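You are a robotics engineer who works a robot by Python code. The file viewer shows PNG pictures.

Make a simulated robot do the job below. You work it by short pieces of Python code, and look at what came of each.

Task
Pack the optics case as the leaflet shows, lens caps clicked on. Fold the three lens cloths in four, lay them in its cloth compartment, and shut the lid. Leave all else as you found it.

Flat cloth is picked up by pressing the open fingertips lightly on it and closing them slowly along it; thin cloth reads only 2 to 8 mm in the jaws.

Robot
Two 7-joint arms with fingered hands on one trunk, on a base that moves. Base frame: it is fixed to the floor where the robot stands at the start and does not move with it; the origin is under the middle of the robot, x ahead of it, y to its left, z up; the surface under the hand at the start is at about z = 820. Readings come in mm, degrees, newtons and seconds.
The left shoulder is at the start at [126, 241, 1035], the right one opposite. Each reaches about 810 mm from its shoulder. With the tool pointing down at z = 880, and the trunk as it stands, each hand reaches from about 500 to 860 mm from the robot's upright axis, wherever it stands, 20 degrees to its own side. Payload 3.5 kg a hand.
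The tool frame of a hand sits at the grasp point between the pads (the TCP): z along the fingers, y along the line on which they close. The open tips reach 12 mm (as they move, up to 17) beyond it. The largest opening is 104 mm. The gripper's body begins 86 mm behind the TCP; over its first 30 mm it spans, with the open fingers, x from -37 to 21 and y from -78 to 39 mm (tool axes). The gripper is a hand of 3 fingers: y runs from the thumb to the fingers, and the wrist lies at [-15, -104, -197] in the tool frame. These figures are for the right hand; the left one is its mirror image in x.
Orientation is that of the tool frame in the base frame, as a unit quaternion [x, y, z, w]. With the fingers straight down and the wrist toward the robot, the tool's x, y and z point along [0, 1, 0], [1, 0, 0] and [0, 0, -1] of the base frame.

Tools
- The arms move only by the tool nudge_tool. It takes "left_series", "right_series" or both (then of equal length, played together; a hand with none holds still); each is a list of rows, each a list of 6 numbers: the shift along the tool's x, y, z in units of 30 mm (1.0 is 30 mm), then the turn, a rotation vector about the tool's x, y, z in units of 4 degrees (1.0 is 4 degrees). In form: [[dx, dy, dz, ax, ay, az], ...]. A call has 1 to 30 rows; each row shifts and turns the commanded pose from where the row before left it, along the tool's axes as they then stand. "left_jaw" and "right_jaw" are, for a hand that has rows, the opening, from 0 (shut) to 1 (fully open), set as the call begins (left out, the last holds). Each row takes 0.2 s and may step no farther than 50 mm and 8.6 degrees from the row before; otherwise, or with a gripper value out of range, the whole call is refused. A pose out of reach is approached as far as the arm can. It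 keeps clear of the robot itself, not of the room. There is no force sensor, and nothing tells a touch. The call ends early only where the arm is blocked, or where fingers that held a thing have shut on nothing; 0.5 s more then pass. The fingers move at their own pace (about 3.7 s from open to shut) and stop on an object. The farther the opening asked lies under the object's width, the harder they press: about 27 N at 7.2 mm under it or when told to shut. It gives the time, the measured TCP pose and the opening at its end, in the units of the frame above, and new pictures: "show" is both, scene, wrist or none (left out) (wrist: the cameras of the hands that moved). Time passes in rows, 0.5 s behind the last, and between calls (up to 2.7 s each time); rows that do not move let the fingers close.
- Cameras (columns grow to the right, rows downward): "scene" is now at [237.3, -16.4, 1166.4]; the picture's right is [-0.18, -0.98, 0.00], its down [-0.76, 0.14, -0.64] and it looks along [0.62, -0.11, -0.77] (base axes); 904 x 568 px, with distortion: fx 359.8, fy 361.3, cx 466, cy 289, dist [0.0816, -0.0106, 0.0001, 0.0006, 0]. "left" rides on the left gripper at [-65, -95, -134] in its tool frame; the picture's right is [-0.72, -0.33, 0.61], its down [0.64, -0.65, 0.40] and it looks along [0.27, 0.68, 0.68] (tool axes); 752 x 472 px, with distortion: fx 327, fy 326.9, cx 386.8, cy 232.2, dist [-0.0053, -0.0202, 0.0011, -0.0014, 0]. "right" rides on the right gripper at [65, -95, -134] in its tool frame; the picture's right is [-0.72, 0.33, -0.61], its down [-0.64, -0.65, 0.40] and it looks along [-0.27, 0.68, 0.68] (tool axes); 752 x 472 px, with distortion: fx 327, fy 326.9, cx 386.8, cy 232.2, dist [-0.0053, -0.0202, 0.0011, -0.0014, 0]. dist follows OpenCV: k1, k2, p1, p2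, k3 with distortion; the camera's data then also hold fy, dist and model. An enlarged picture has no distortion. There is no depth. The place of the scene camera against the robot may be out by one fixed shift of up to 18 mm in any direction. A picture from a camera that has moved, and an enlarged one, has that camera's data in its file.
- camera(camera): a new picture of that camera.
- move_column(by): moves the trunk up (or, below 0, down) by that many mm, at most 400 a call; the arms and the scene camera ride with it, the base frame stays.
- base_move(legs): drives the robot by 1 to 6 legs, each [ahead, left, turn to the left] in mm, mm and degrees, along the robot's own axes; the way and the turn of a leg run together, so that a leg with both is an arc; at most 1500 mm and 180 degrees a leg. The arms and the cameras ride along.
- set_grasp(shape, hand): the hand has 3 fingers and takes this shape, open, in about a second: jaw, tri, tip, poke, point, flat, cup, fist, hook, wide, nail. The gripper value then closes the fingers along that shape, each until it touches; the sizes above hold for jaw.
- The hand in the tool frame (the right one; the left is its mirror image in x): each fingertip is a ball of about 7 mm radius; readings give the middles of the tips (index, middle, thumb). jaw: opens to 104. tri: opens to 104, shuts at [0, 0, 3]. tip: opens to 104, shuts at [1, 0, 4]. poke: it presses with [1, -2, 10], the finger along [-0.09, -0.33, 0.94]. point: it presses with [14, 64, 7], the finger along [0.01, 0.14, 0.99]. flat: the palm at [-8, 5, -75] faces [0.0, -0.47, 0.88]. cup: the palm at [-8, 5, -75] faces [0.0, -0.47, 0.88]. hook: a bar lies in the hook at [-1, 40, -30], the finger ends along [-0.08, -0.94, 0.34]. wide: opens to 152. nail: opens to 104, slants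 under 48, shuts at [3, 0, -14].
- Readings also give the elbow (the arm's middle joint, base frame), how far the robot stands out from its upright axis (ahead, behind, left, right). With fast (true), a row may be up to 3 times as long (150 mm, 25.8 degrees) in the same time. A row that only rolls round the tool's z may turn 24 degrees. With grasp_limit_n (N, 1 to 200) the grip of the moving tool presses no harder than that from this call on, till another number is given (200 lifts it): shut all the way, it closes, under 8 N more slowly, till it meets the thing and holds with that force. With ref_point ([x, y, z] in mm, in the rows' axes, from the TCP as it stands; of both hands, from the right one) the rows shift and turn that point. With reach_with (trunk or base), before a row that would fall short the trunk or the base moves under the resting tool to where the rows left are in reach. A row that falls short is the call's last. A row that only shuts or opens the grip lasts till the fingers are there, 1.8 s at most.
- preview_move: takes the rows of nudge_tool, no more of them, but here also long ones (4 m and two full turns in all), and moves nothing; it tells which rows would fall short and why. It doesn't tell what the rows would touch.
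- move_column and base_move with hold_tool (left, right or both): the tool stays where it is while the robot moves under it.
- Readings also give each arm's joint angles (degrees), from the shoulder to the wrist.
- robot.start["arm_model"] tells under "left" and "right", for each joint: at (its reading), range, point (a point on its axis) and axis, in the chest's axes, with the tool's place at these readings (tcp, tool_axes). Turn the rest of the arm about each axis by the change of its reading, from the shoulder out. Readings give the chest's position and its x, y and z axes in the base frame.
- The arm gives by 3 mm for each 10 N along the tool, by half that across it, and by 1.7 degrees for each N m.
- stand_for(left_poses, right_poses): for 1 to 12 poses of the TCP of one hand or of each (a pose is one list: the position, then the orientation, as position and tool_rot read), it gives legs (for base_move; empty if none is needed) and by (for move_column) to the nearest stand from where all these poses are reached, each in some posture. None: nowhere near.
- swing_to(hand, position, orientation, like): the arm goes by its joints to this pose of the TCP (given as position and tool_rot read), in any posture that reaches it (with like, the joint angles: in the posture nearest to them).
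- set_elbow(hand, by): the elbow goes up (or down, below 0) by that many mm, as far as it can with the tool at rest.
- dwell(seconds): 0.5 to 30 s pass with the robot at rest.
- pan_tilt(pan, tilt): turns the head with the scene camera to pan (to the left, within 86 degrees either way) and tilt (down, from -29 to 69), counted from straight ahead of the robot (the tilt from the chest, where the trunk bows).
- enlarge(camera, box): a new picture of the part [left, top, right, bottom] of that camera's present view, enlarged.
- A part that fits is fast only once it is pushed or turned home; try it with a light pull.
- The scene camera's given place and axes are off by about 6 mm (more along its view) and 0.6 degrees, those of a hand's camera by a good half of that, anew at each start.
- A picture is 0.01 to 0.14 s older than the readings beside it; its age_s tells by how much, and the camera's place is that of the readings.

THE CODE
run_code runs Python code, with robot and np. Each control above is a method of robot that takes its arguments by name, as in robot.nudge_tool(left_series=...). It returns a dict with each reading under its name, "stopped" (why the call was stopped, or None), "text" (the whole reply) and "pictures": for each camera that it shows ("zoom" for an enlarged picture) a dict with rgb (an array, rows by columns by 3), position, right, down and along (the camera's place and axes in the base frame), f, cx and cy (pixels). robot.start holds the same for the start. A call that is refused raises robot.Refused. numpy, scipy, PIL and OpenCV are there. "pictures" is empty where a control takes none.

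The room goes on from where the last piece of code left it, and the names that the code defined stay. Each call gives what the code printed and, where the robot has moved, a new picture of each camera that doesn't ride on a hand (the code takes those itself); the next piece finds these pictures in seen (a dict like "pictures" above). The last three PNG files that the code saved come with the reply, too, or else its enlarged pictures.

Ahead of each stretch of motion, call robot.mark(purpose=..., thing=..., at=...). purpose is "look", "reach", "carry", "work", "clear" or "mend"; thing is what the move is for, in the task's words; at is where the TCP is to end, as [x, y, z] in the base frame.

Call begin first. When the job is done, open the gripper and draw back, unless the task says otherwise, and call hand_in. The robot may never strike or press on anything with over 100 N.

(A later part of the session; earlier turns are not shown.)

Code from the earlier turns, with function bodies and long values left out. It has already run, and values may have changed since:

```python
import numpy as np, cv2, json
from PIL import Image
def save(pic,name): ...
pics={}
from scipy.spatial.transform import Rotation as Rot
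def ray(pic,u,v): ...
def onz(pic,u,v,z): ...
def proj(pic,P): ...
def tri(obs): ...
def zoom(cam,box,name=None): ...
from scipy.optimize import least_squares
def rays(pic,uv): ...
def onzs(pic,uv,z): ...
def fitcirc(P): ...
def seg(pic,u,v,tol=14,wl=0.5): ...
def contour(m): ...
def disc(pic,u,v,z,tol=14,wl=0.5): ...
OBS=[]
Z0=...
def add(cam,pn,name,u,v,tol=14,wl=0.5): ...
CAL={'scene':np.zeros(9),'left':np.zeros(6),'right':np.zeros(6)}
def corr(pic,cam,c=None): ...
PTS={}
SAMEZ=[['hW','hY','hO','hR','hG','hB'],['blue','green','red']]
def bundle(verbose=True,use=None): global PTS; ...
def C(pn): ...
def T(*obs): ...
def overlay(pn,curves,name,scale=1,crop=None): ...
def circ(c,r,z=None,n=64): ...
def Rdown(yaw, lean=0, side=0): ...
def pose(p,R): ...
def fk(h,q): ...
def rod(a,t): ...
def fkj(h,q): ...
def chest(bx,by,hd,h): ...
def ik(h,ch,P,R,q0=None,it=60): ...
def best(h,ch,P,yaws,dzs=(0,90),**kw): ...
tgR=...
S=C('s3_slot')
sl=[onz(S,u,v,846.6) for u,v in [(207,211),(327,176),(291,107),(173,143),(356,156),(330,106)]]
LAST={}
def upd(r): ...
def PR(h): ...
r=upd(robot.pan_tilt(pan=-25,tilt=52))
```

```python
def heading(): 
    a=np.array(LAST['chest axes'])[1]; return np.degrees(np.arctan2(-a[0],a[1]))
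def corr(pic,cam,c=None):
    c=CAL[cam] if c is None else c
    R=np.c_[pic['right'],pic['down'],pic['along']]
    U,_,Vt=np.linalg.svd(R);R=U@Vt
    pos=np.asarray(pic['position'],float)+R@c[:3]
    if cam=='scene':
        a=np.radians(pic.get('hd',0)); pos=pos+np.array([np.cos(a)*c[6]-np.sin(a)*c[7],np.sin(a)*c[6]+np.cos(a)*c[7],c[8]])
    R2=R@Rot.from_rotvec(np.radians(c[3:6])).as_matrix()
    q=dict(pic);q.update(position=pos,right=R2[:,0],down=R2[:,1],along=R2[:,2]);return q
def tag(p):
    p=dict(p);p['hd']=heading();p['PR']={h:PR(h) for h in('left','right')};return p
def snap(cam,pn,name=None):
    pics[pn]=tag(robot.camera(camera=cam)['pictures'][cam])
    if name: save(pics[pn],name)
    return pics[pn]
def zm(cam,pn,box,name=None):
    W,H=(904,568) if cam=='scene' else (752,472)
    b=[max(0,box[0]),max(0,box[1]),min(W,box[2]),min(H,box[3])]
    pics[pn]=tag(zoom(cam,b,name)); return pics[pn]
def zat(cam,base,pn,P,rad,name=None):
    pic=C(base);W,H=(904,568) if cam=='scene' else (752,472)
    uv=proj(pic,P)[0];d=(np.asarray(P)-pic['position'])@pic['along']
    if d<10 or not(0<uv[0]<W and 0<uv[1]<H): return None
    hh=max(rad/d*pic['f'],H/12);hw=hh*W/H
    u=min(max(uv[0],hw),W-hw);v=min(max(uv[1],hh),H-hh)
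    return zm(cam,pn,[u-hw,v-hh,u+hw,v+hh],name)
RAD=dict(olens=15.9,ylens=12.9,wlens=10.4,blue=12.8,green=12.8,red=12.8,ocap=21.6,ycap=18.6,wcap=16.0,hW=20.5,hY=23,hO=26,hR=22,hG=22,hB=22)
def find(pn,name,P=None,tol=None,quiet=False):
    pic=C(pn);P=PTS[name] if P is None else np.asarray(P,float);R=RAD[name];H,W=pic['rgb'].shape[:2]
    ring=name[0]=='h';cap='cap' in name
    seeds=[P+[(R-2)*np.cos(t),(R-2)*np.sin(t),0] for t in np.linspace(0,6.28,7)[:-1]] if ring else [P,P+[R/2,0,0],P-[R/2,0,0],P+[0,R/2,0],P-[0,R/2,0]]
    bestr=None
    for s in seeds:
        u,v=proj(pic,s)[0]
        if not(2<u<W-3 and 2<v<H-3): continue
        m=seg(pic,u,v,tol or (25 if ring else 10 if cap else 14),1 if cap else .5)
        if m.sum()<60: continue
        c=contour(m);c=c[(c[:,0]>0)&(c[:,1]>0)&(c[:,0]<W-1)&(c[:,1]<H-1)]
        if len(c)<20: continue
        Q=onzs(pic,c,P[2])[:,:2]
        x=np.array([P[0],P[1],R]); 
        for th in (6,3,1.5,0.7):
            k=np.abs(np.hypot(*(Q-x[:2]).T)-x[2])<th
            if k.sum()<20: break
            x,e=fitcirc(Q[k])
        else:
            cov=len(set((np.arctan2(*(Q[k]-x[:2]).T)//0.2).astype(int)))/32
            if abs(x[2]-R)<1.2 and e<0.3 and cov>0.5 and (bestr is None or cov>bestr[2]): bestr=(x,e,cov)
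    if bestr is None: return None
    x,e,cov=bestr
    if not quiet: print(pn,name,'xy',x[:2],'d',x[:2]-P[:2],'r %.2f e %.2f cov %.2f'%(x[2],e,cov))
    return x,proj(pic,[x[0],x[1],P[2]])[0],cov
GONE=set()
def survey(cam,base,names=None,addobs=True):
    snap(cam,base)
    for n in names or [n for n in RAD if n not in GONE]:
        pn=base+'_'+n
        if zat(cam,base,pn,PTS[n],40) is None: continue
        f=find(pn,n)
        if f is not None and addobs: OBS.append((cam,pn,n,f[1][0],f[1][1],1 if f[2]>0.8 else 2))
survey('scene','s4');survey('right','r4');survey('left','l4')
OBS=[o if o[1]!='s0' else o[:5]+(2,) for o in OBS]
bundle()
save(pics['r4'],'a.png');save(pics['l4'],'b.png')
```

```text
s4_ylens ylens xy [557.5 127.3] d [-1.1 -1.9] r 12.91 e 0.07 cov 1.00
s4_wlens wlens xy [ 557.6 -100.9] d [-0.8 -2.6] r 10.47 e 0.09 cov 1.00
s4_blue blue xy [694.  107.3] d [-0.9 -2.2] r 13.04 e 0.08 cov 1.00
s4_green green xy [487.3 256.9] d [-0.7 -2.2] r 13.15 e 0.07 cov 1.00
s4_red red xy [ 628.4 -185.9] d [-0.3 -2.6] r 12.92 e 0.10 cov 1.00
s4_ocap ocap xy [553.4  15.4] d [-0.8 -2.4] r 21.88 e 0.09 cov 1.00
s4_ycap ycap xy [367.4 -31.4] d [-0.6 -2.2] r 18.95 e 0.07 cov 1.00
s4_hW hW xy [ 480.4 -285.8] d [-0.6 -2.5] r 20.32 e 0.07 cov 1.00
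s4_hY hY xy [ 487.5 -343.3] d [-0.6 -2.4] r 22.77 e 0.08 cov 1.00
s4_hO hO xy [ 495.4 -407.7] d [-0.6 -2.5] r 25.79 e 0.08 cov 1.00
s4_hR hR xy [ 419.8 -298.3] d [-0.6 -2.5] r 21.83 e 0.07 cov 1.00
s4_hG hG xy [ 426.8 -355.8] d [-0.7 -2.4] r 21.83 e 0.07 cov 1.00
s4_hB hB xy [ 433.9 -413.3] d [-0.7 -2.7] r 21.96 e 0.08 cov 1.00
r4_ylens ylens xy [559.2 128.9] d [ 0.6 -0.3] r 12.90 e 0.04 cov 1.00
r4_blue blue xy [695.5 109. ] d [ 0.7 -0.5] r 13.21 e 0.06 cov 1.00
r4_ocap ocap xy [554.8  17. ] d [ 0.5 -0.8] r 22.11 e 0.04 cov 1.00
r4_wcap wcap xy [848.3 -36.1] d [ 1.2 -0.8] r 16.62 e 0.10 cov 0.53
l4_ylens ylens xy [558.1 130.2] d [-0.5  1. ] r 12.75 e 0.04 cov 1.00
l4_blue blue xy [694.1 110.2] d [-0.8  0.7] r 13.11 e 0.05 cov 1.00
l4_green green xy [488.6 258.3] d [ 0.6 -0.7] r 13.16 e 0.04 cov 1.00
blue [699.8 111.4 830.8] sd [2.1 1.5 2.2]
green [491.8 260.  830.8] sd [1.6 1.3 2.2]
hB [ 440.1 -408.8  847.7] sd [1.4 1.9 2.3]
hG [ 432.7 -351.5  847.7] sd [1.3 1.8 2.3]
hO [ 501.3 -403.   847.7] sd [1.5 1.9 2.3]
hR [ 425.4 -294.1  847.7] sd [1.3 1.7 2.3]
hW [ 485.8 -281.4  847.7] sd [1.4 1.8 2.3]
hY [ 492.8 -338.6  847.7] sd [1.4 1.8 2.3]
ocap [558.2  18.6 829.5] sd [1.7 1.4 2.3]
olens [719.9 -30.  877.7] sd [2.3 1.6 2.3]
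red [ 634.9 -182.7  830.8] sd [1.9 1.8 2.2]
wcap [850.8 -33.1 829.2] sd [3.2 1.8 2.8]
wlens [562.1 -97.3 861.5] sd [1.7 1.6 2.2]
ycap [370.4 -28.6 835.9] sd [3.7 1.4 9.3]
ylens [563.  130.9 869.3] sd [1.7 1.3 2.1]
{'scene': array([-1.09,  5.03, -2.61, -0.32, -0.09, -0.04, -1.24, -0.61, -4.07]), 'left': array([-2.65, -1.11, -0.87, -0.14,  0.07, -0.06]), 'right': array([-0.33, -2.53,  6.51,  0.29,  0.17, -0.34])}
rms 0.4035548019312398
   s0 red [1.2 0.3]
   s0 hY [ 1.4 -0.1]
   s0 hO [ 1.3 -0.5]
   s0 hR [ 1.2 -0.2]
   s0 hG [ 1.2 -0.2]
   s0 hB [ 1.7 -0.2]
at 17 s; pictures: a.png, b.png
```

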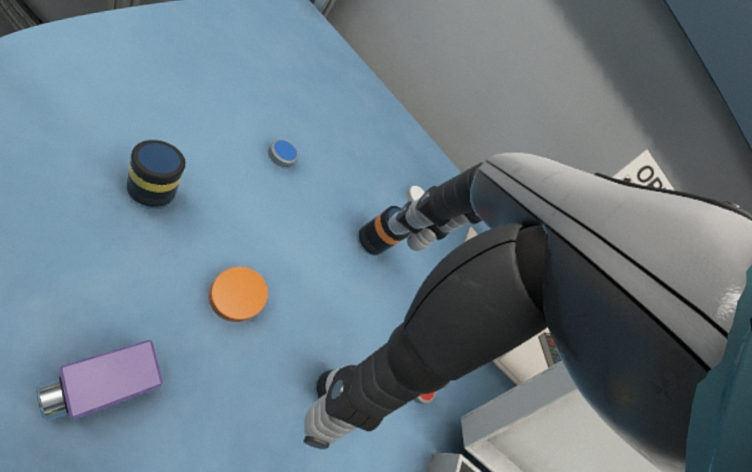

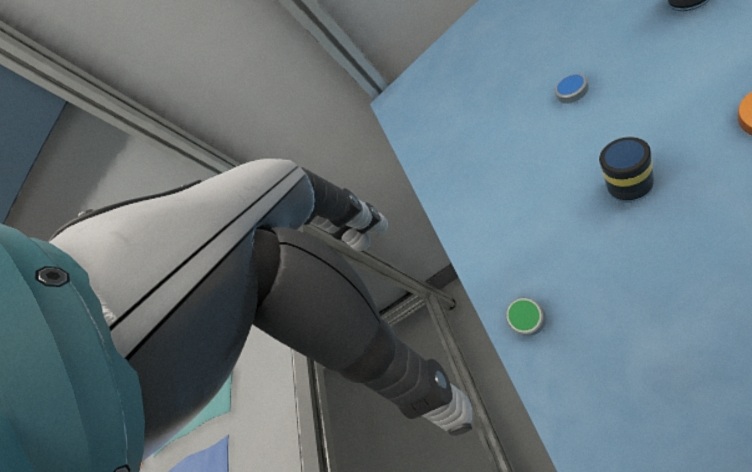

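```python
from scipy.sparse import lil_matrix
def bundle(verbose=True,use=None):
    obs=[o for o in OBS if use is None or use(o)]
    names=sorted({o[2] for o in obs}); ni={n:i for i,n in enumerate(names)}
    sts=sorted({o[1].split('_')[0] for o in obs}); si={s:i for i,s in enumerate(sts)}
    init=[]
    for n in names:
        o=[x for x in obs if x[2]==n]
        init.append(PTS[n] if n in PTS else tri([(C(x[1]),x[3],x[4]) for x in o])[0])
    nrm=[];Rs=[];ps=[];ci=[];hd=[];fs=[]
    for o in obs:
        pic=pics[o[1]];R=np.c_[pic['right'],pic['down'],pic['along']];U,_,Vt=np.linalg.svd(R);R=U@Vt
        _,w=rays(pic,[o[3],o[4]]);w=np.linalg.solve(np.c_[pic['right'],pic['down'],pic['along']],w[0])
        nrm.append(w[:2]/w[2]);Rs.append(R);ps.append(pic['position']);ci.append(['scene','left','right'].index(o[0]));hd.append(np.radians(pic.get('hd',0)));fs.append(pic['f'])
    nrm,Rs,ps,ci,hd,fs=map(np.array,(nrm,Rs,ps,ci,hd,fs))
    oi=np.array([ni[o[2]] for o in obs]);osi=np.array([si[o[1].split('_')[0]] for o in obs]);w=np.array([o[5] if len(o)>5 else 1 for o in obs])
    nP=3*len(names);nS=6*len(sts)
    x0=np.r_[CAL['scene'],CAL['left'],CAL['right'],np.concatenate(init),np.zeros(nS)]
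    sig=np.r_[[3,3,6],[.4]*3,[10]*3,[2,2,4],[.22]*3,[2,2,4],[.22]*3]
    ssig=np.concatenate([[1,1,1,.1,.1,.1] if s[0]=='s' else [.45,.45,.45,.06,.06,.06] for s in sts])
    def f(x,det=False):
        cal=np.array([x[:6],x[9:15],x[15:21]])[ci]; P=x[21:21+nP].reshape(-1,3); ST=x[21+nP:].reshape(-1,6)[osi]
        pos=ps+np.einsum('nij,nj->ni',Rs,cal[:,:3])+ST[:,:3]
        pos=pos+(ci==0)[:,None]*np.c_[np.cos(hd)*x[6]-np.sin(hd)*x[7],np.sin(hd)*x[6]+np.cos(hd)*x[7],np.full(len(hd),x[8])]
        R2=Rs@Rot.from_rotvec(np.radians(cal[:,3:]+ST[:,3:])).as_matrix()
        q=np.einsum('nij,ni->nj',R2,P[oi]-pos);dep=q[:,2:]
        emm=(q[:,:2]/dep-nrm)*dep
        if det: return emm
        s=np.sqrt(0.15**2+(0.6*dep/fs[:,None])**2)*w[:,None]
        res=[(emm/s).ravel(),x[:21]/sig,x[21+nP:]/ssig]
        for g in SAMEZ:
            z=P[[ni[n] for n in g if n in ni],2]
            if len(z)>1: res.append((z-z.mean())/0.05)
        res.append([(P[ni[n],2]-Z0[n])/ZS.get(n,30) for n in names if n in Z0])
        return np.concatenate(res)
    r=least_squares(f,x0,loss='soft_l1',f_scale=2.5,x_scale='jac')
    x=r.x; CAL.update(scene=x[:9],left=x[9:15],right=x[15:21])
    sd=np.sqrt(np.diag(np.linalg.inv(r.jac.T@r.jac)))
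    for n,i in ni.items():
        PTS[n]=x[21+3*i:24+3*i]
        if verbose and n not in GONE: print(n,PTS[n],'sd',sd[21+3*i:24+3*i])
    with np.printoptions(precision=2):
        print(CAL,'sd right',sd[15:21])
        STO.update({s:x[21+nP+6*i:27+nP+6*i] for s,i in si.items()})
        if verbose: print({s:v for s,v in list(STO.items()) if s[0]=='r'})
    res=f(x,True);print('rms %.2f'%np.sqrt(np.mean(np.square(res))),[(o[1],o[2],e.round(1)) for o,e in zip(obs,res) if np.linalg.norm(e)>1.0])
STO={};ZS={};SAMEZ=[['hW','hY','hO','hR','hG','hB'],['blue','green','red'],['ocap','ycap','wcap']]
bundle()

def state(h):
    P,R=PR(h)
    # R = Rdown(yaw)*Rx(-lean)*Ry(side)
    M=np.array([[0,1,0],[1,0,0],[0,0,-1.]]).T@R
    a=Rot.from_matrix(M).as_euler('ZXY',degrees=True)
    return np.r_[P,-a[0],-a[1],a[2]]
def W6(w): w=list(w); return np.array(w+[0]*(6-len(w)),float)
def plan(s0,wps,step=45,ang=7.5,sm=2.0,total=None):
    # wps: list of (state) or (state, step)
    pts=[W6(s0)];ts=[0]
    for w in wps:
        st=step
        if isinstance(w,tuple): w,st=w
        w=W6(w);a=pts[-1]
        an=np.degrees(Rot.from_matrix(Rdown(*a[3:]).T@Rdown(*w[3:])).magnitude()); an=max(an,np.linalg.norm(w[3:]-a[3:]))
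        ts.append(ts[-1]+max(np.linalg.norm(w[:3]-a[:3])/st,an/ang,1e-3));pts.append(w)
    pts=np.array(pts);ts=np.array(ts)
    n=int(np.ceil(ts[-1]+sm-1e-6)) if total is None else total
    ts=ts*(n-sm)/ts[-1] if n>sm else ts
    out=[]
    for k in range(1,n+1):
        tt=np.linspace(k-sm,k,21) if sm>0 else np.array([k])
        out.append([np.interp(tt,ts,pts[:,j]).mean() for j in range(6)])
    out[-1]=pts[-1]
    return np.array(out)
def torows(s0,sts):
    rows=[];P=np.array(s0[:3]);R=Rdown(*s0[3:])
    for s in sts:
        R2=Rdown(*s[3:]);rows.append([float(a) for a in np.r_[R.T@(s[:3]-P)/30,np.degrees(Rot.from_matrix(R.T@R2).as_rotvec())/4]]);P=np.array(s[:3]);R=R2
    return rows
CMD={}
def start(h,wps,fromcmd):
    s=CMD[h].copy() if fromcmd and h in CMD else state(h)
    ref=CMD[h][3] if h in CMD else 0
    s[3]=(s[3]-ref+180)%360-180+ref
    return s
def brief(r):
    for h in('left','right'):
        print(h,state(h),'gap',LAST[h+'_finger_gap'],'q',np.array(LAST[h+'_joint angles']).round(0))
    print('t',r['clock'],'stopped',r['stopped'],'trunk',LAST['trunk travel left (down, up)'])
def go(right=None,left=None,rj=None,lj=None,prev=False,fromcmd=False,quiet=False,step=45,ang=7.5,sm=2.0,**kw):
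    W={h:w for h,w in(('right',right),('left',left)) if w is not None}
    S0={h:start(h,W[h],fromcmd) for h in W}
    n=max(len(plan(S0[h],W[h],step,ang,sm)) for h in W)
    PL={h:plan(S0[h],W[h],step,ang,sm,total=n) for h in W}
    RW={h:torows(S0[h],PL[h]) for h in W}
    if prev:
        if n>30:
            idx=np.unique(np.linspace(0,n-1,30).round().astype(int)); RW={h:torows(S0[h],PL[h][idx]) for h in W}
        r=robot.preview_move(**{h+'_series':RW[h] for h in W});print(n,'rows:',r['text']);return r
    for i in range(0,n,30):
        a={h+'_series':RW[h][i:i+30] for h in W}
        if rj is not None: a['right_jaw']=float(rj)
        if lj is not None: a['left_jaw']=float(lj)
        r=upd(robot.nudge_tool(**a,**kw))
        for h in W: CMD[h]=PL[h][min(i+29,n-1)].copy()
        if r['stopped']: print(r['text']);break
    if not quiet: brief(r)
    return r
print(state('right'),state('left'))
pc=[T(('s2_p2',594,199),('l0_b',487,228),('r0_b',187,58)),T(('s2_p2',651,197),('l0_b',593,202),('r0_b',213,112)),T(('s2_p2',642,289),('l0_b',667,327),('r0_b',64,149)),T(('s2_p2',581,290),('l0_b',545,349),('r0_b',32,83))]
print(np.mean([p[0] for p in pc],0))
go(right=[[459,26,915,-114]],left=[[340,470,1020,12]],prev=True)
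```

```text
blue [696.9 109.  831.7] sd [2.6 1.7 2.6]
green [490.  258.4 831.7] sd [2.  1.6 2.6]
hB [ 436.4 -411.2  845.7] sd [2.3 2.2 2.6]
hG [ 429.3 -353.8  845.7] sd [2.2 2.  2.6]
hO [ 497.9 -405.6  845.7] sd [2.4 2.2 2.6]
hR [ 422.3 -296.4  845.7] sd [2.1 1.9 2.6]
hW [ 482.9 -283.9  845.7] sd [2.2 1.9 2.6]
hY [ 490.  -341.3  845.7] sd [2.3 2.  2.6]
ocap [555.9  16.9 829.4] sd [2.2 1.6 2.6]
olens [717.4 -32.4 877.8] sd [2.7 1.7 2.6]
red [ 631.2 -184.3  831.7] sd [2.5 1.9 2.6]
wcap [848.1 -36.  829.4] sd [3.2 2.  2.6]
wlens [559.3 -99.1 861.8] sd [2.3 1.7 2.6]
ycap [370.  -29.9 829.4] sd [1.9 1.5 2.6]
ylens [560.8 129.  869.8] sd [2.2 1.5 2.5]
{'scene': array([ 0.71,  0.38, -2.69, -0.27, -0.07,  0.21, -7.75,  0.72, -7.24]), 'left': array([-2.1 , -0.71, -2.8 , -0.03,  0.24,  0.13]), 'right': array([-0.3 ,  0.23,  5.21,  0.21,  0.17, -0.14])} sd right [1.48 1.44 2.43 0.14 0.13 0.13]
{'r0': array([ 0.19, -0.13,  0.03,  0.02,  0.03, -0.02]), 'r4': array([-0.18,  0.09, -0.09, -0.01, -0.02,  0.01])}
rms 0.14 []
[541.8 -33.7 980.7  12.3   0.    0.2] [472.8 284.1 992.   12.2  -0.2   0. ]
[458.1  24.4 849.3]
19 rows: every row is in reach
left fingertips at the last pose, as now bent (base frame): [[398.0, 476.0, 1016.0], [395.0, 492.0, 1015.0], [282.0, 457.0, 1017.0]]
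right fingertips at the last pose, as now bent (base frame): [[441.0, -29.0, 912.0], [425.0, -23.0, 911.0], [483.0, 80.0, 913.0]]
at 17 s; pictures: scene
```

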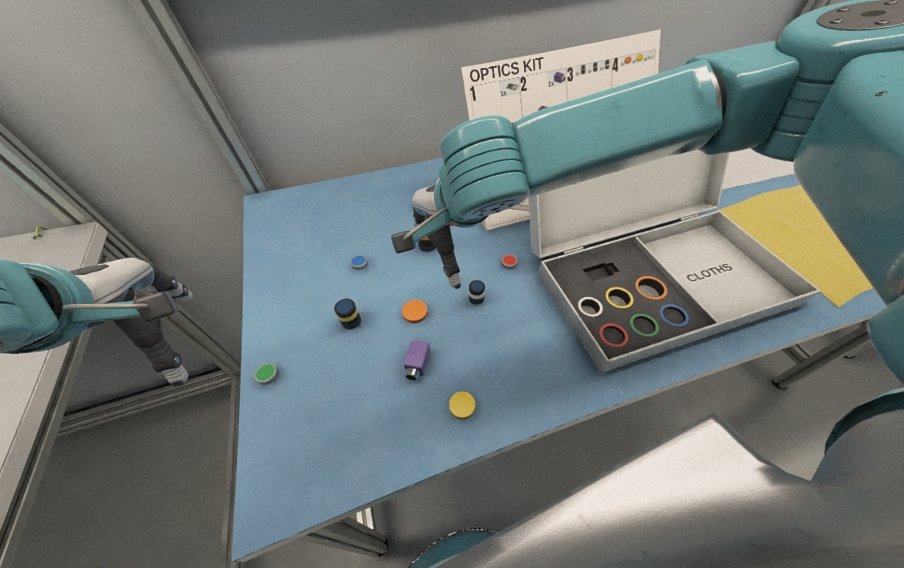

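```python
robot.mark(purpose='reach',thing='purple part',at=[458,24,840])
go(right=[[459,25,905,-114]],left=[[340,470,1020,12]],rj=0.52)
print(LAST['right_fingertips'],LAST['right_elbow'])
survey('right','r5'); save(pics['r5'],'a.png')
bundle()
zat('right','r5','r5_pur',[458,24,845],50,'b.png');
```

```text
left [ 339.7  469.6 1018.8   12.2   -0.1   -0.1] gap 103.7 q [ 98.  97. -98. 135.  61. -58.  45.]
right [ 458.9   24.6  905.1 -113.9    0.2    0. ] gap 53.0 q [  89.    2. -108.   74.  -80.  106.   19.]
t 21.0 stopped None trunk [-336.0, 418.0]
[[5.7, 34.1, 3.5], [-11.2, 34.0, 3.5], [-0.2, -34.9, 3.2]] [437.0, -132.0, 1196.0]
r5_wlens wlens xy [559.  -95.1] d [-0.3  4. ] r 10.37 e 0.05 cov 0.62
r5_red red xy [ 629.9 -178.8] d [-1.3  5.5] r 12.92 e 0.11 cov 1.00
r5_ocap ocap xy [555.8  19.8] d [-0.   2.9] r 21.67 e 0.10 cov 1.00
r5_ycap ycap xy [369.7 -27.1] d [-0.3  2.8] r 18.95 e 0.09 cov 0.56
r5_hW hW xy [ 483.9 -275.8] d [1.  8.1] r 20.04 e 0.07 cov 0.75
r5_hY hY xy [ 491.  -331.9] d [1.1 9.4] r 23.03 e 0.08 cov 0.78
r5_hR hR xy [ 423.9 -288.6] d [1.6 7.8] r 21.50 e 0.09 cov 0.78
r5_hG hG xy [ 431.  -344.6] d [1.7 9.1] r 21.41 e 0.12 cov 1.00
r5_hB hB xy [ 438.1 -400.2] d [ 1.7 11. ] r 21.61 e 0.12 cov 0.94
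blue [698.1 110.7 831.1] sd [0.8 0.7 2. ]
green [490.7 260.4 831.1] sd [0.7 0.8 2. ]
hB [ 437.1 -410.2  843.9] sd [1.  1.2 2. ]
hG [ 430.1 -352.8  843.9] sd [0.9 1.  2. ]
hO [ 498.7 -404.7  843.9] sd [1.  1.2 2. ]
hR [ 423.  -295.4  843.9] sd [0.8 0.9 2. ]
hW [ 483.8 -283.   843.9] sd [0.8 0.9 2. ]
hY [ 490.8 -340.4  843.9] sd [0.8 1.  2. ]
ocap [556.6  18.3 828.8] sd [0.4 0.4 2. ]
olens [718.3 -31.  877.2] sd [1.  0.6 2.1]
red [ 631.6 -182.8  831.1] sd [0.7 0.7 2. ]
wcap [849.2 -34.4 828.8] sd [1.2 0.9 2. ]
wlens [559.9 -97.8 861. ] sd [0.5 0.5 2. ]
ycap [370.3 -28.6 828.8] sd [0.6 0.5 2. ]
ylens [561.6 130.5 869.3] sd [0.5 0.6 2. ]
{'scene': array([ 1.09, -0.06, -2.15, -0.26, -0.21,  0.28, -8.49,  1.06, -7.57]), 'left': array([-2.88, -0.51, -2.39, -0.07,  0.12,  0.19]), 'right': array([-0.57, -0.03,  5.69,  0.36,  0.07,  0.  ])} sd right [1.19 0.86 1.37 0.1  0.09 0.1 ]
{'r0': array([ 0.14, -0.12, -0.36, -0.01,  0.02, -0.05]), 'r4': array([-0.15,  0.05, -0.11, -0.02, -0.01,  0.01]), 'r5': array([ 0.02, -0.04,  0.41,  0.05, -0.  ,  0.04])}
rms 0.13 []
at 21 s; pictures: scene, a.png, b.png
```

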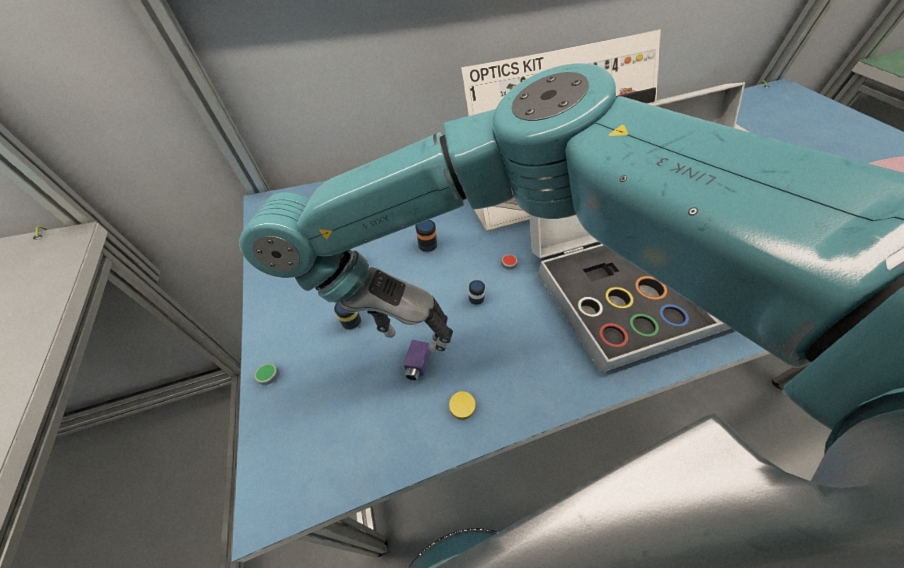

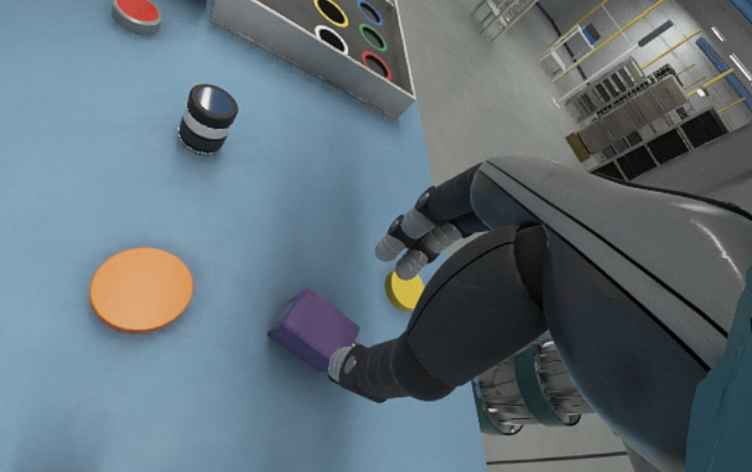

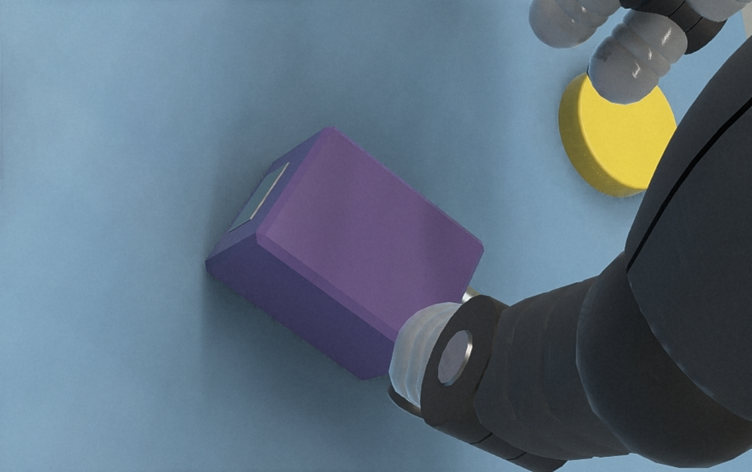

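```python
def tipsW(h='right'):
    P,R=PR(h);return [P+R@np.array(t) for t in LAST[h+'_fingertips']]
def ball(pic,c,r=7):
    d=c-pic['position'];d/=np.linalg.norm(d);a=np.cross(d,[0,0,1.]);a/=np.linalg.norm(a);b=np.cross(d,a)
    t=np.linspace(0,2*np.pi,49)[:,None];return c+r*(np.cos(t)*a+np.sin(t)*b)
def boxc(c,yaw,L,Wd,z0,z1):
    a=np.radians(yaw);u=np.array([np.cos(a),np.sin(a),0]);v=np.array([-u[1],u[0],0]);c=np.array([c[0],c[1],0.])
    q=[c+u*L/2*i+v*Wd/2*j for i,j in[(1,1),(1,-1),(-1,-1),(-1,1),(1,1)]]
    return [np.array(q)+[0,0,z0],np.array(q)+[0,0,z1]]+[np.array([p+[0,0,z0],p+[0,0,z1]]) for p in q[:4]]
pc=[T(('s2_p2',594,199),('l0_b',487,228),('r0_b',187,58),('r5_pur',264,235)),T(('s2_p2',651,197),('l0_b',593,202),('r0_b',213,112),('r5_pur',335,131)),T(('s2_p2',642,289),('l0_b',667,327),('r0_b',64,149),('r5_pur',480,244)),T(('s2_p2',581,290),('l0_b',545,349),('r0_b',32,83))]
print(pc);P=np.array([p[0] for p in pc]);PUR=P.mean(0);print(PUR)
zm('right','r5_tips',[310,200,480,400])
overlay('r5_tips',[ball(C('r5_tips'),t) for t in tipsW()],'a.png',2)
overlay('r5_pur',boxc(PUR,155.8,46,30,819,849),'b.png',2)
snap('scene','s5');zat('scene','s5','s5_tips',[459,25,880],60)
overlay('s5_tips',[ball(C('s5_tips'),t) for t in tipsW()]+boxc(PUR,155.8,46,30,819,849),'c.png',1)
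```

```text
[(array([484.7,  29.6, 850. ]), [0.8, 0.5, 0.5, 0.4]), (array([472.6,   5. , 849.2]), [0.8, 0.2, 0.5, 0.7]), (array([433.2,  22.2, 847. ]), [0.8, 0.9, 0.6, 0.1]), (array([445.1,  47.5, 849.1]), [0.3, 0.2, 0.1])]
[458.9  26.  848.8]
at 21 s; pictures: a.png, b.png, c.png
```

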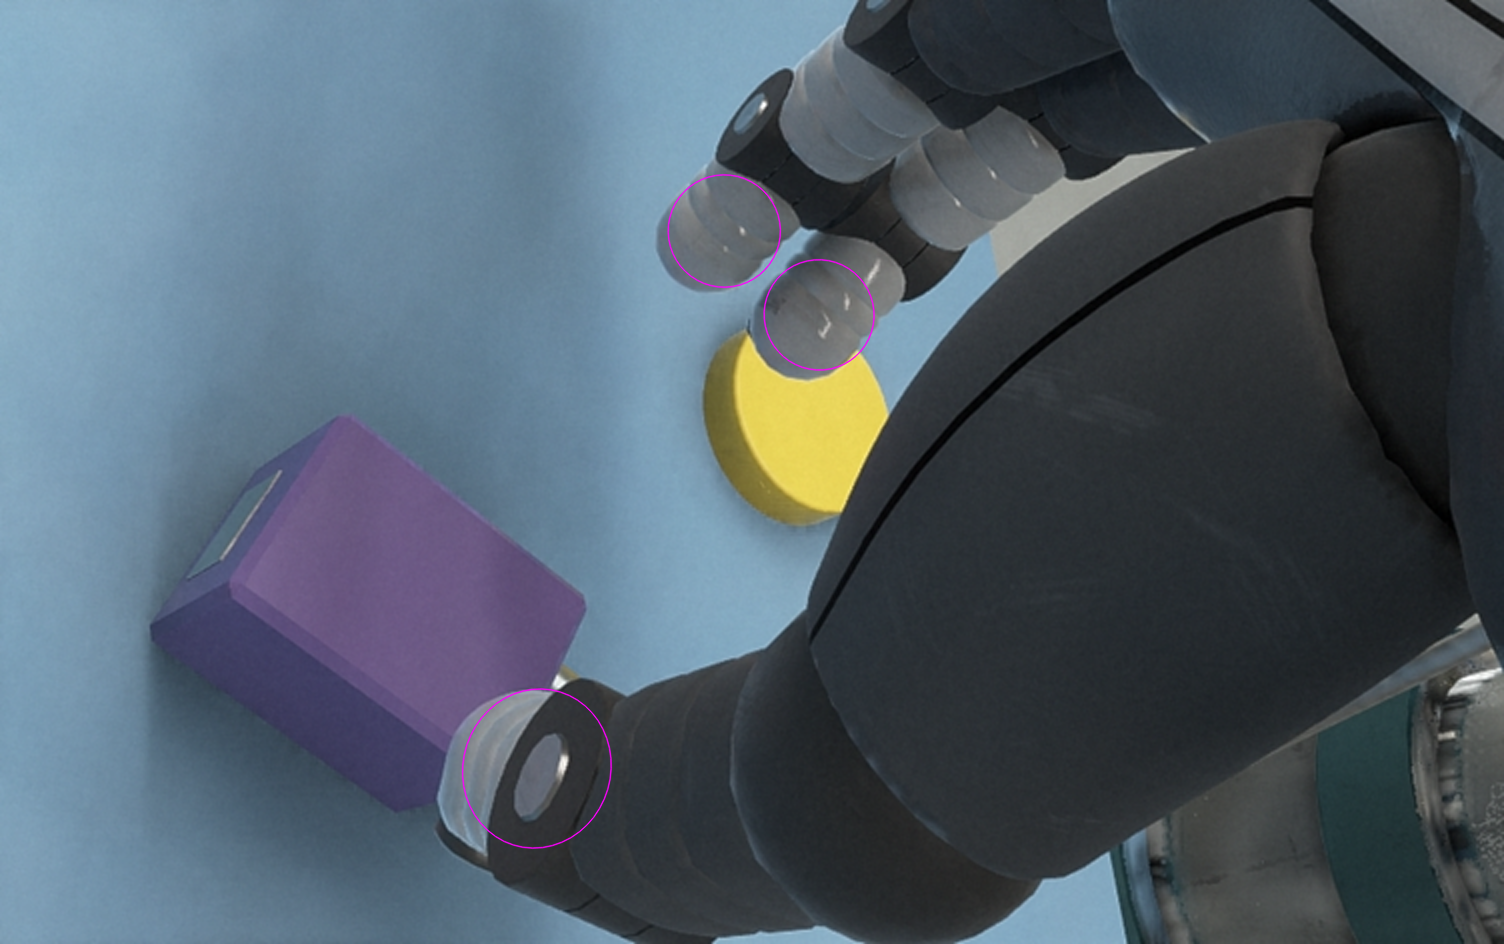

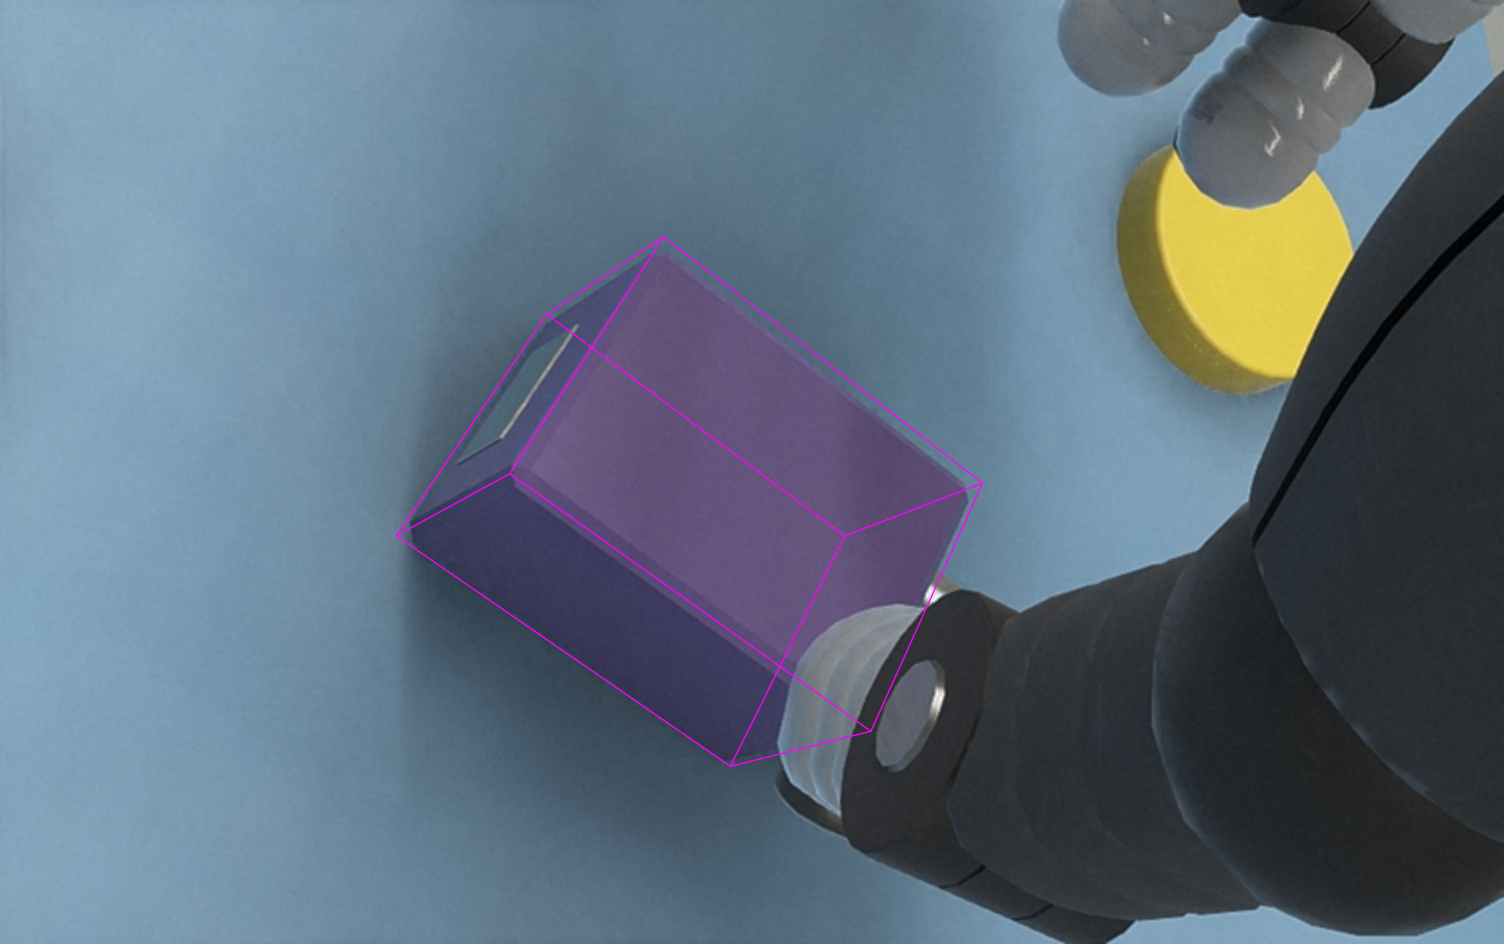

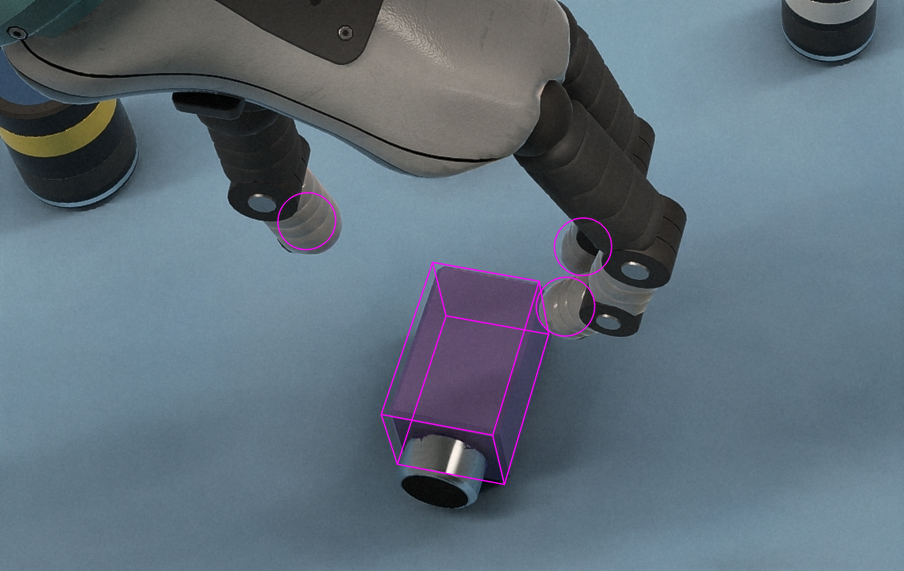

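```python
go(right=[[458.9,26.0,845.5,-114.2]],step=25)
def jaw(v,h='right',n=1,**kw):
    r=upd(robot.nudge_tool(**{h+'_series':[[0]*6]*n,h+'_jaw':float(v)},**kw));print('gap',LAST[h+'_finger_gap'],'tips',LAST[h+'_fingertips'],state(h),'t',r['clock'],r['stopped']);return r
jaw(0.2,grasp_limit_n=18)
snap('right','r6');zat('right','r6','r6_pur',[458,24,845],45,'a.png');
snap('scene','s6');zat('scene','s6','s6_pur',[459,25,845],45,'b.png');
```

```text
left [ 339.7  469.4 1019.    12.2   -0.1   -0.1] gap 103.7 q [ 98.  97. -98. 135.  61. -58.  46.]
right [ 458.3   27.1  845.2 -114.5   -0.1   -0.2] gap 53.0 q [  82.   -1. -111.   66.  -84.  101.   15.]
t 22.4 stopped None trunk [-336.0, 418.0]
gap 25.8 tips [[6.2, 19.0, 3.6], [-11.4, 18.7, 3.6], [-0.5, -20.3, 2.1]] [ 458.7   26.6  845.4 -114.5   -0.1   -0.1] t 23.8 None
at 24 s; pictures: scene, a.png, b.png
```

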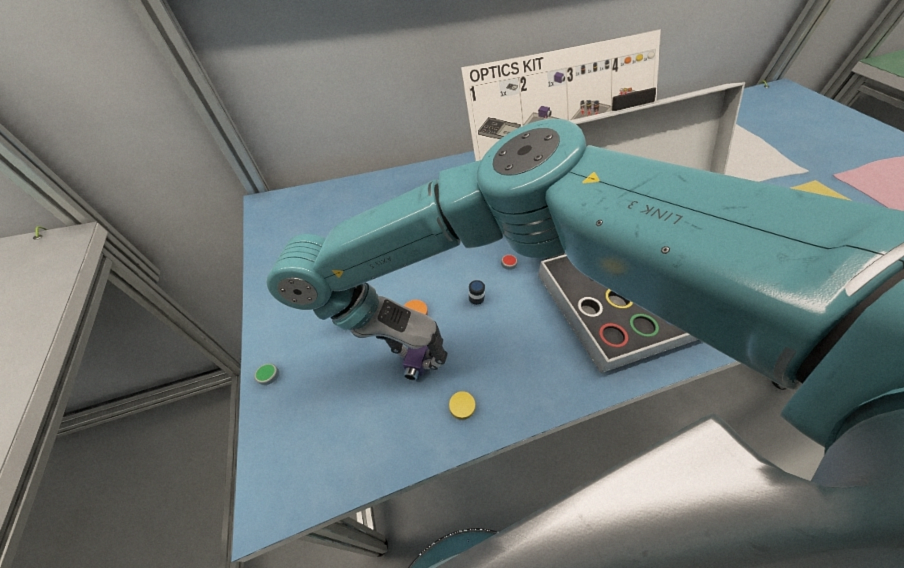

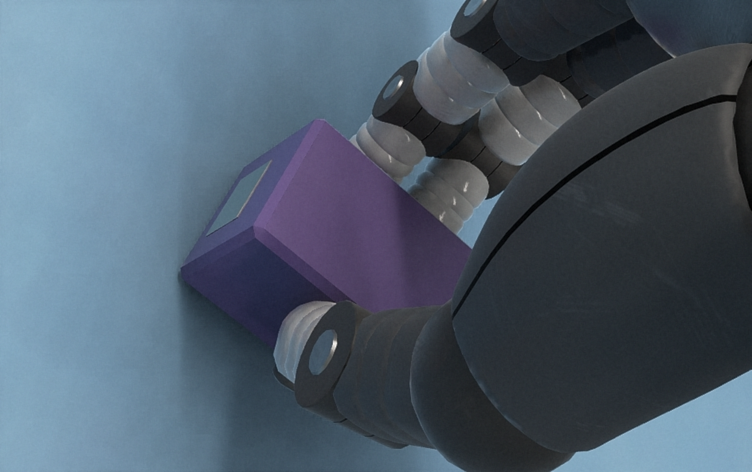

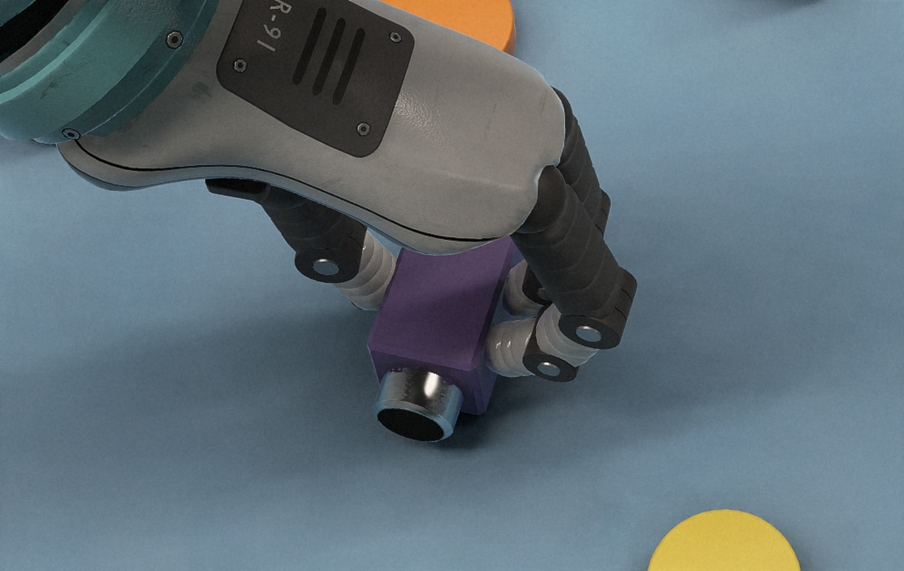

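```python
S=C('s3_slot');zf=PTS['hW'][2]
sl=np.array([onz(S,u,v,zf) for u,v in [(207,211),(327,176),(291,107),(173,143)]]);print(sl,sl.mean(0))
d=PTS['hB']-PTS['hR'];CY=np.degrees(np.arctan2(d[1],d[0]))+90;print('case yaw',CY)
SLOT=sl.mean(0)
w=[[460,24,905,-114],[SLOT[0]-10,SLOT[1]+20,912,CY],[SLOT[0],SLOT[1],884,CY]]
go(right=w,prev=True)
robot.mark(purpose='carry',thing='purple part',at=[float(SLOT[0]),float(SLOT[1]),860])
go(right=w)
survey('right','r7'); save(pics['r7'],'a.png')
zat('right','r7','r7_pur',SLOT+[0,0,15],50,'b.png');
snap('scene','s7');zat('scene','s7','s7_pur',SLOT+[0,0,15],50,'c.png');
```

```text
[[ 535.2 -308.6  843.9]
 [ 540.5 -356.   843.9]
 [ 573.  -352.7  843.9]
 [ 566.8 -305.3  843.9]] [ 553.8 -330.7  843.9]
case yaw 7.001688151753626
21 rows: every row is in reach
right fingertips at the last pose, as now bent (base frame): [[573.0, -323.0, 879.0], [575.0, -339.0, 879.0], [535.0, -333.0, 881.0]]
left [ 339.8  469.3 1019.    12.2   -0.1   -0.1] gap 103.7 q [ 98.  97. -98. 135.  61. -58.  45.]
right [ 554.4 -331.1  883.1    7.1    0.2   -0. ] gap 25.8 q [  97.   86. -124.  111. -140.   33. -120.]
t 28.3 stopped None trunk [-336.0, 418.0]
r7_red red xy [ 632.9 -183.2] d [ 1.4 -0.5] r 13.23 e 0.05 cov 1.00
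r7_hW hW xy [ 484.2 -283.7] d [ 0.4 -0.8] r 20.45 e 0.04 cov 1.00
r7_hY hY xy [ 491.3 -341.2] d [ 0.4 -0.8] r 22.89 e 0.04 cov 0.75
at 28 s; pictures: scene, a.png, b.png, c.png
```

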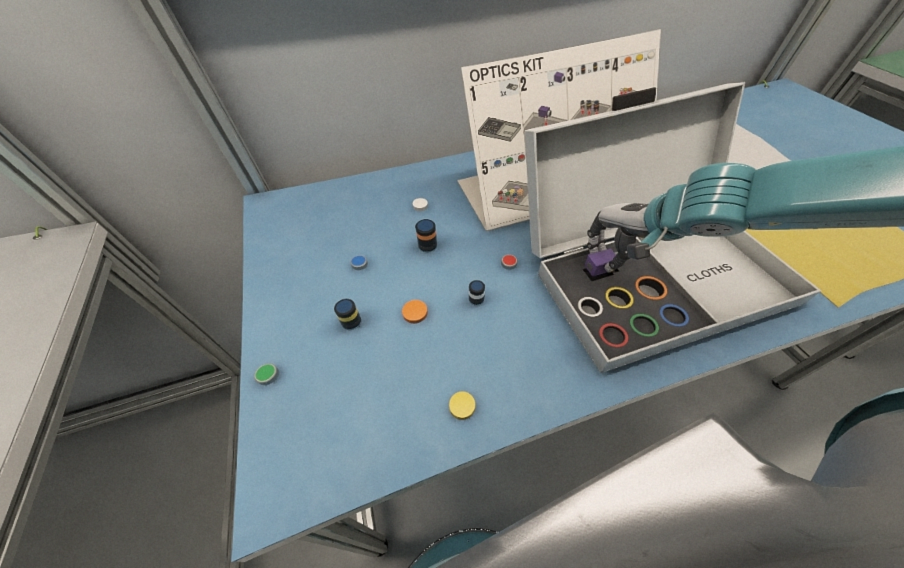

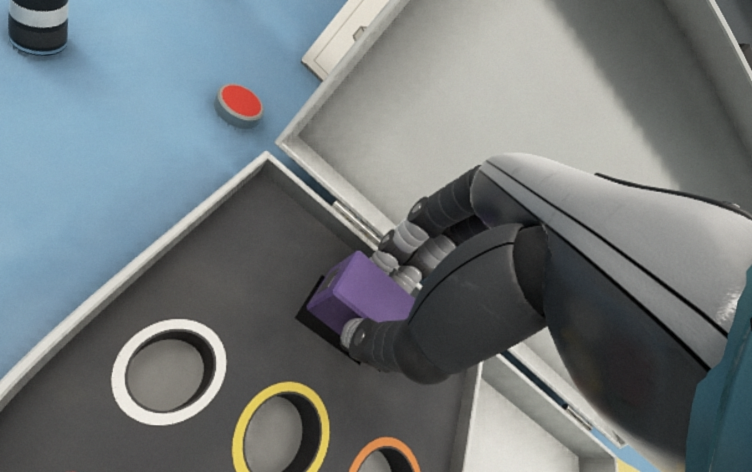

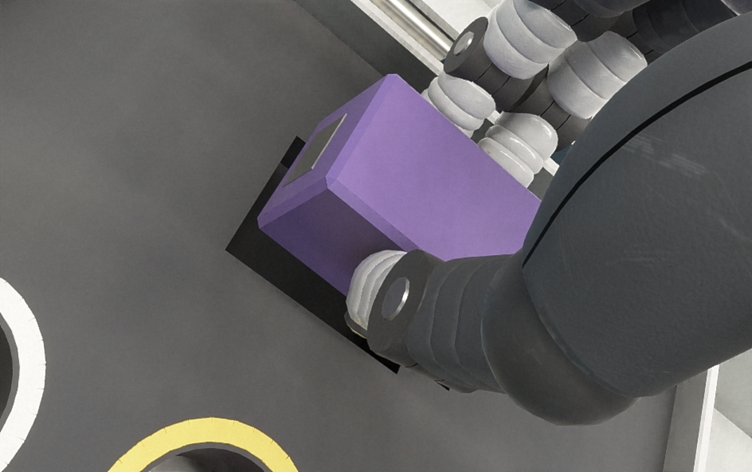

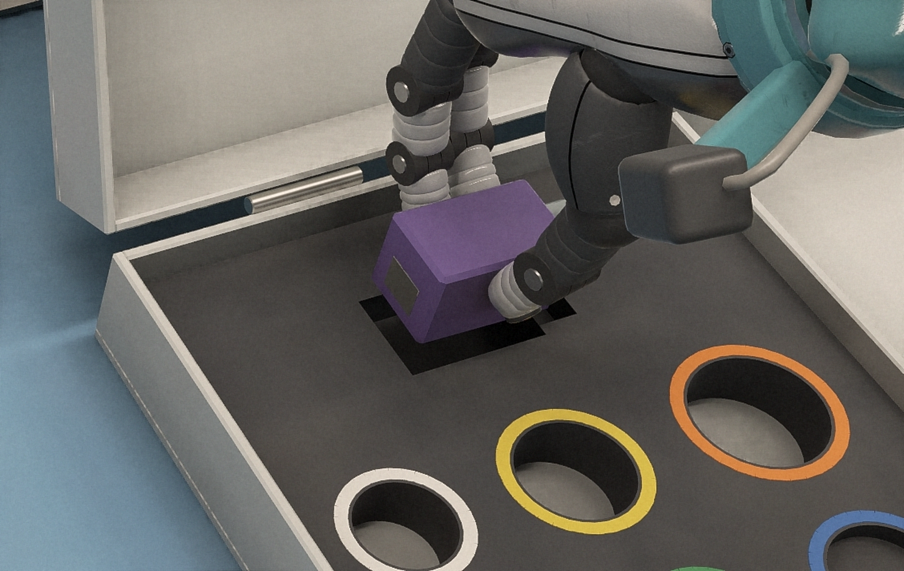

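```python
survey('scene','s7')
for n,(a,b,c) in dict(slNL=((225,250),(413,375),(207,211)),slNR=((398,374),(545,334),(327,176)),slFL=((297,135),(359,302),(173,143))).items():
    OBS+= [('right','r7_pur',n,*a,2),('scene','s7_pur',n,*b,2),('scene','s3_slot',n,*c,2)]
SAMEZ[0]+=['slNL','slNR','slFL']
bundle()
def CC(pn):
    p=C(pn);s=STO.get(pn.split('_')[0])
    if s is None: return p
    R=np.c_[p['right'],p['down'],p['along']]@Rot.from_rotvec(np.radians(s[3:])).as_matrix()
    p.update(position=p['position']+s[:3],right=R[:,0],down=R[:,1],along=R[:,2]);return p
def T(*obs): return tri([(CC(pn),u,v) for pn,u,v in obs])
Rc=Rot.from_euler('z',CY,degrees=True).as_matrix()
for n,a,b in [('topNL',(327,184),(443,282)),('topFL',(388,74),(394,213)),('botNL',(259,224),(420,343))]:
    P,e=T(('r7_pur',*a),('s7_pur',*b));print(n,P,e,Rc.T@(P-PTS['slNL']))
print(Rc.T@(PTS['slNR']-PTS['slNL']),Rc.T@(PTS['slFL']-PTS['slNL']))
P,R=PR('right')
overlay(CC('r7_pur'),boxc(P,CY+90,45,29,P[2]-26,P[2]+3.5),'a.png',2)
```

```text
s7_olens olens xy [717.8 -32.6] d [-0.6 -1.6] r 15.87 e 0.09 cov 1.00
s7_ylens ylens xy [561.  128.9] d [-0.5 -1.6] r 12.94 e 0.07 cov 1.00
s7_wlens wlens xy [559.4 -99.2] d [-0.4 -1.4] r 10.43 e 0.07 cov 1.00
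s7_blue blue xy [697.6 109. ] d [-0.6 -1.6] r 13.09 e 0.09 cov 1.00
s7_green green xy [490.3 258.7] d [-0.4 -1.6] r 13.15 e 0.07 cov 1.00
s7_red red xy [ 631.3 -184.4] d [-0.2 -1.6] r 12.91 e 0.09 cov 1.00
s7_ocap ocap xy [556.3  16.8] d [-0.3 -1.5] r 21.79 e 0.22 cov 1.00
s7_ycap ycap xy [370.  -30.2] d [-0.3 -1.6] r 18.86 e 0.08 cov 1.00
s7_wcap wcap xy [848.9 -36.1] d [-0.3 -1.6] r 16.56 e 0.12 cov 1.00
s7_hW hW xy [ 483.4 -284.5] d [-0.4 -1.6] r 20.34 e 0.07 cov 1.00
s7_hY hY xy [ 490.4 -341.9] d [-0.4 -1.5] r 22.81 e 0.08 cov 1.00
s7_hO hO xy [ 498.3 -406.2] d [-0.4 -1.5] r 25.80 e 0.08 cov 1.00
s7_hR hR xy [ 422.7 -296.9] d [-0.4 -1.5] r 21.83 e 0.06 cov 1.00
s7_hG hG xy [ 429.7 -354.3] d [-0.4 -1.5] r 21.91 e 0.08 cov 1.00
s7_hB hB xy [ 436.7 -411.8] d [-0.4 -1.6] r 21.97 e 0.08 cov 1.00
blue [698.2 110.7 831.1] sd [0.6 0.6 1.9]
green [490.7 260.4 831.1] sd [0.7 0.7 1.9]
hB [ 437.3 -410.8  844. ] sd [0.7 0.8 2. ]
hG [ 430.2 -353.3  844. ] sd [0.7 0.7 2. ]
hO [ 499.  -405.2  844. ] sd [0.7 0.8 2. ]
hR [ 423.2 -295.8  844. ] sd [0.6 0.6 2. ]
hW [ 484.  -283.4  844. ] sd [0.6 0.6 2. ]
hY [ 491.  -340.8  844. ] sd [0.6 0.7 2. ]
ocap [556.7  18.2 828.8] sd [0.4 0.4 1.9]
olens [718.6 -31.1 877.2] sd [0.9 0.5 2. ]
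red [ 631.9 -183.1  831.1] sd [0.5 0.5 1.9]
slFL [ 566.9 -305.6  844. ] sd [0.7 0.7 2. ]
slNL [ 535.3 -309.3  844. ] sd [0.7 0.7 2. ]
slNR [ 541.2 -356.6  844. ] sd [0.7 0.7 2. ]
wcap [849.6 -34.5 828.8] sd [1.  0.7 1.9]
wlens [560.  -98.  861.1] sd [0.4 0.4 1.9]
ycap [370.3 -28.9 828.8] sd [0.5 0.5 1.9]
ylens [561.7 130.5 869.3] sd [0.5 0.5 1.9]
{'scene': array([ 1.06,  0.29, -2.64, -0.27, -0.21,  0.25, -7.95,  1.03, -7.15]), 'left': array([-2.99, -0.46, -2.47, -0.07,  0.13,  0.16]), 'right': array([-0.69, -0.08,  5.62,  0.37,  0.08, -0.03])} sd right [1.19 0.85 1.36 0.08 0.08 0.09]
{'r0': array([ 0.17, -0.27, -0.17, -0.01,  0.04, -0.05]), 'r4': array([-0.07, -0.04, -0.05, -0.02,  0.  ,  0.01]), 'r5': array([ 0.05, -0.04,  0.62,  0.06, -0.01,  0.05]), 'r7': array([-0.11,  0.24, -0.41, -0.01, -0.03, -0.02])}
rms 0.13 []
topNL [ 537.7 -308.5  884.3] [0.2, 0.2] [ 2.5  0.5 40.3]
topFL [ 564.5 -304.7  886.1] [0.7, 0.7] [29.6  1.  42. ]
botNL [ 537.6 -309.   856.9] [0.1, 0.1] [ 2.4  0.  12.8]
[  0.1 -47.7  -0. ] [31.8 -0.1  0. ]
at 28 s; pictures: a.png
```

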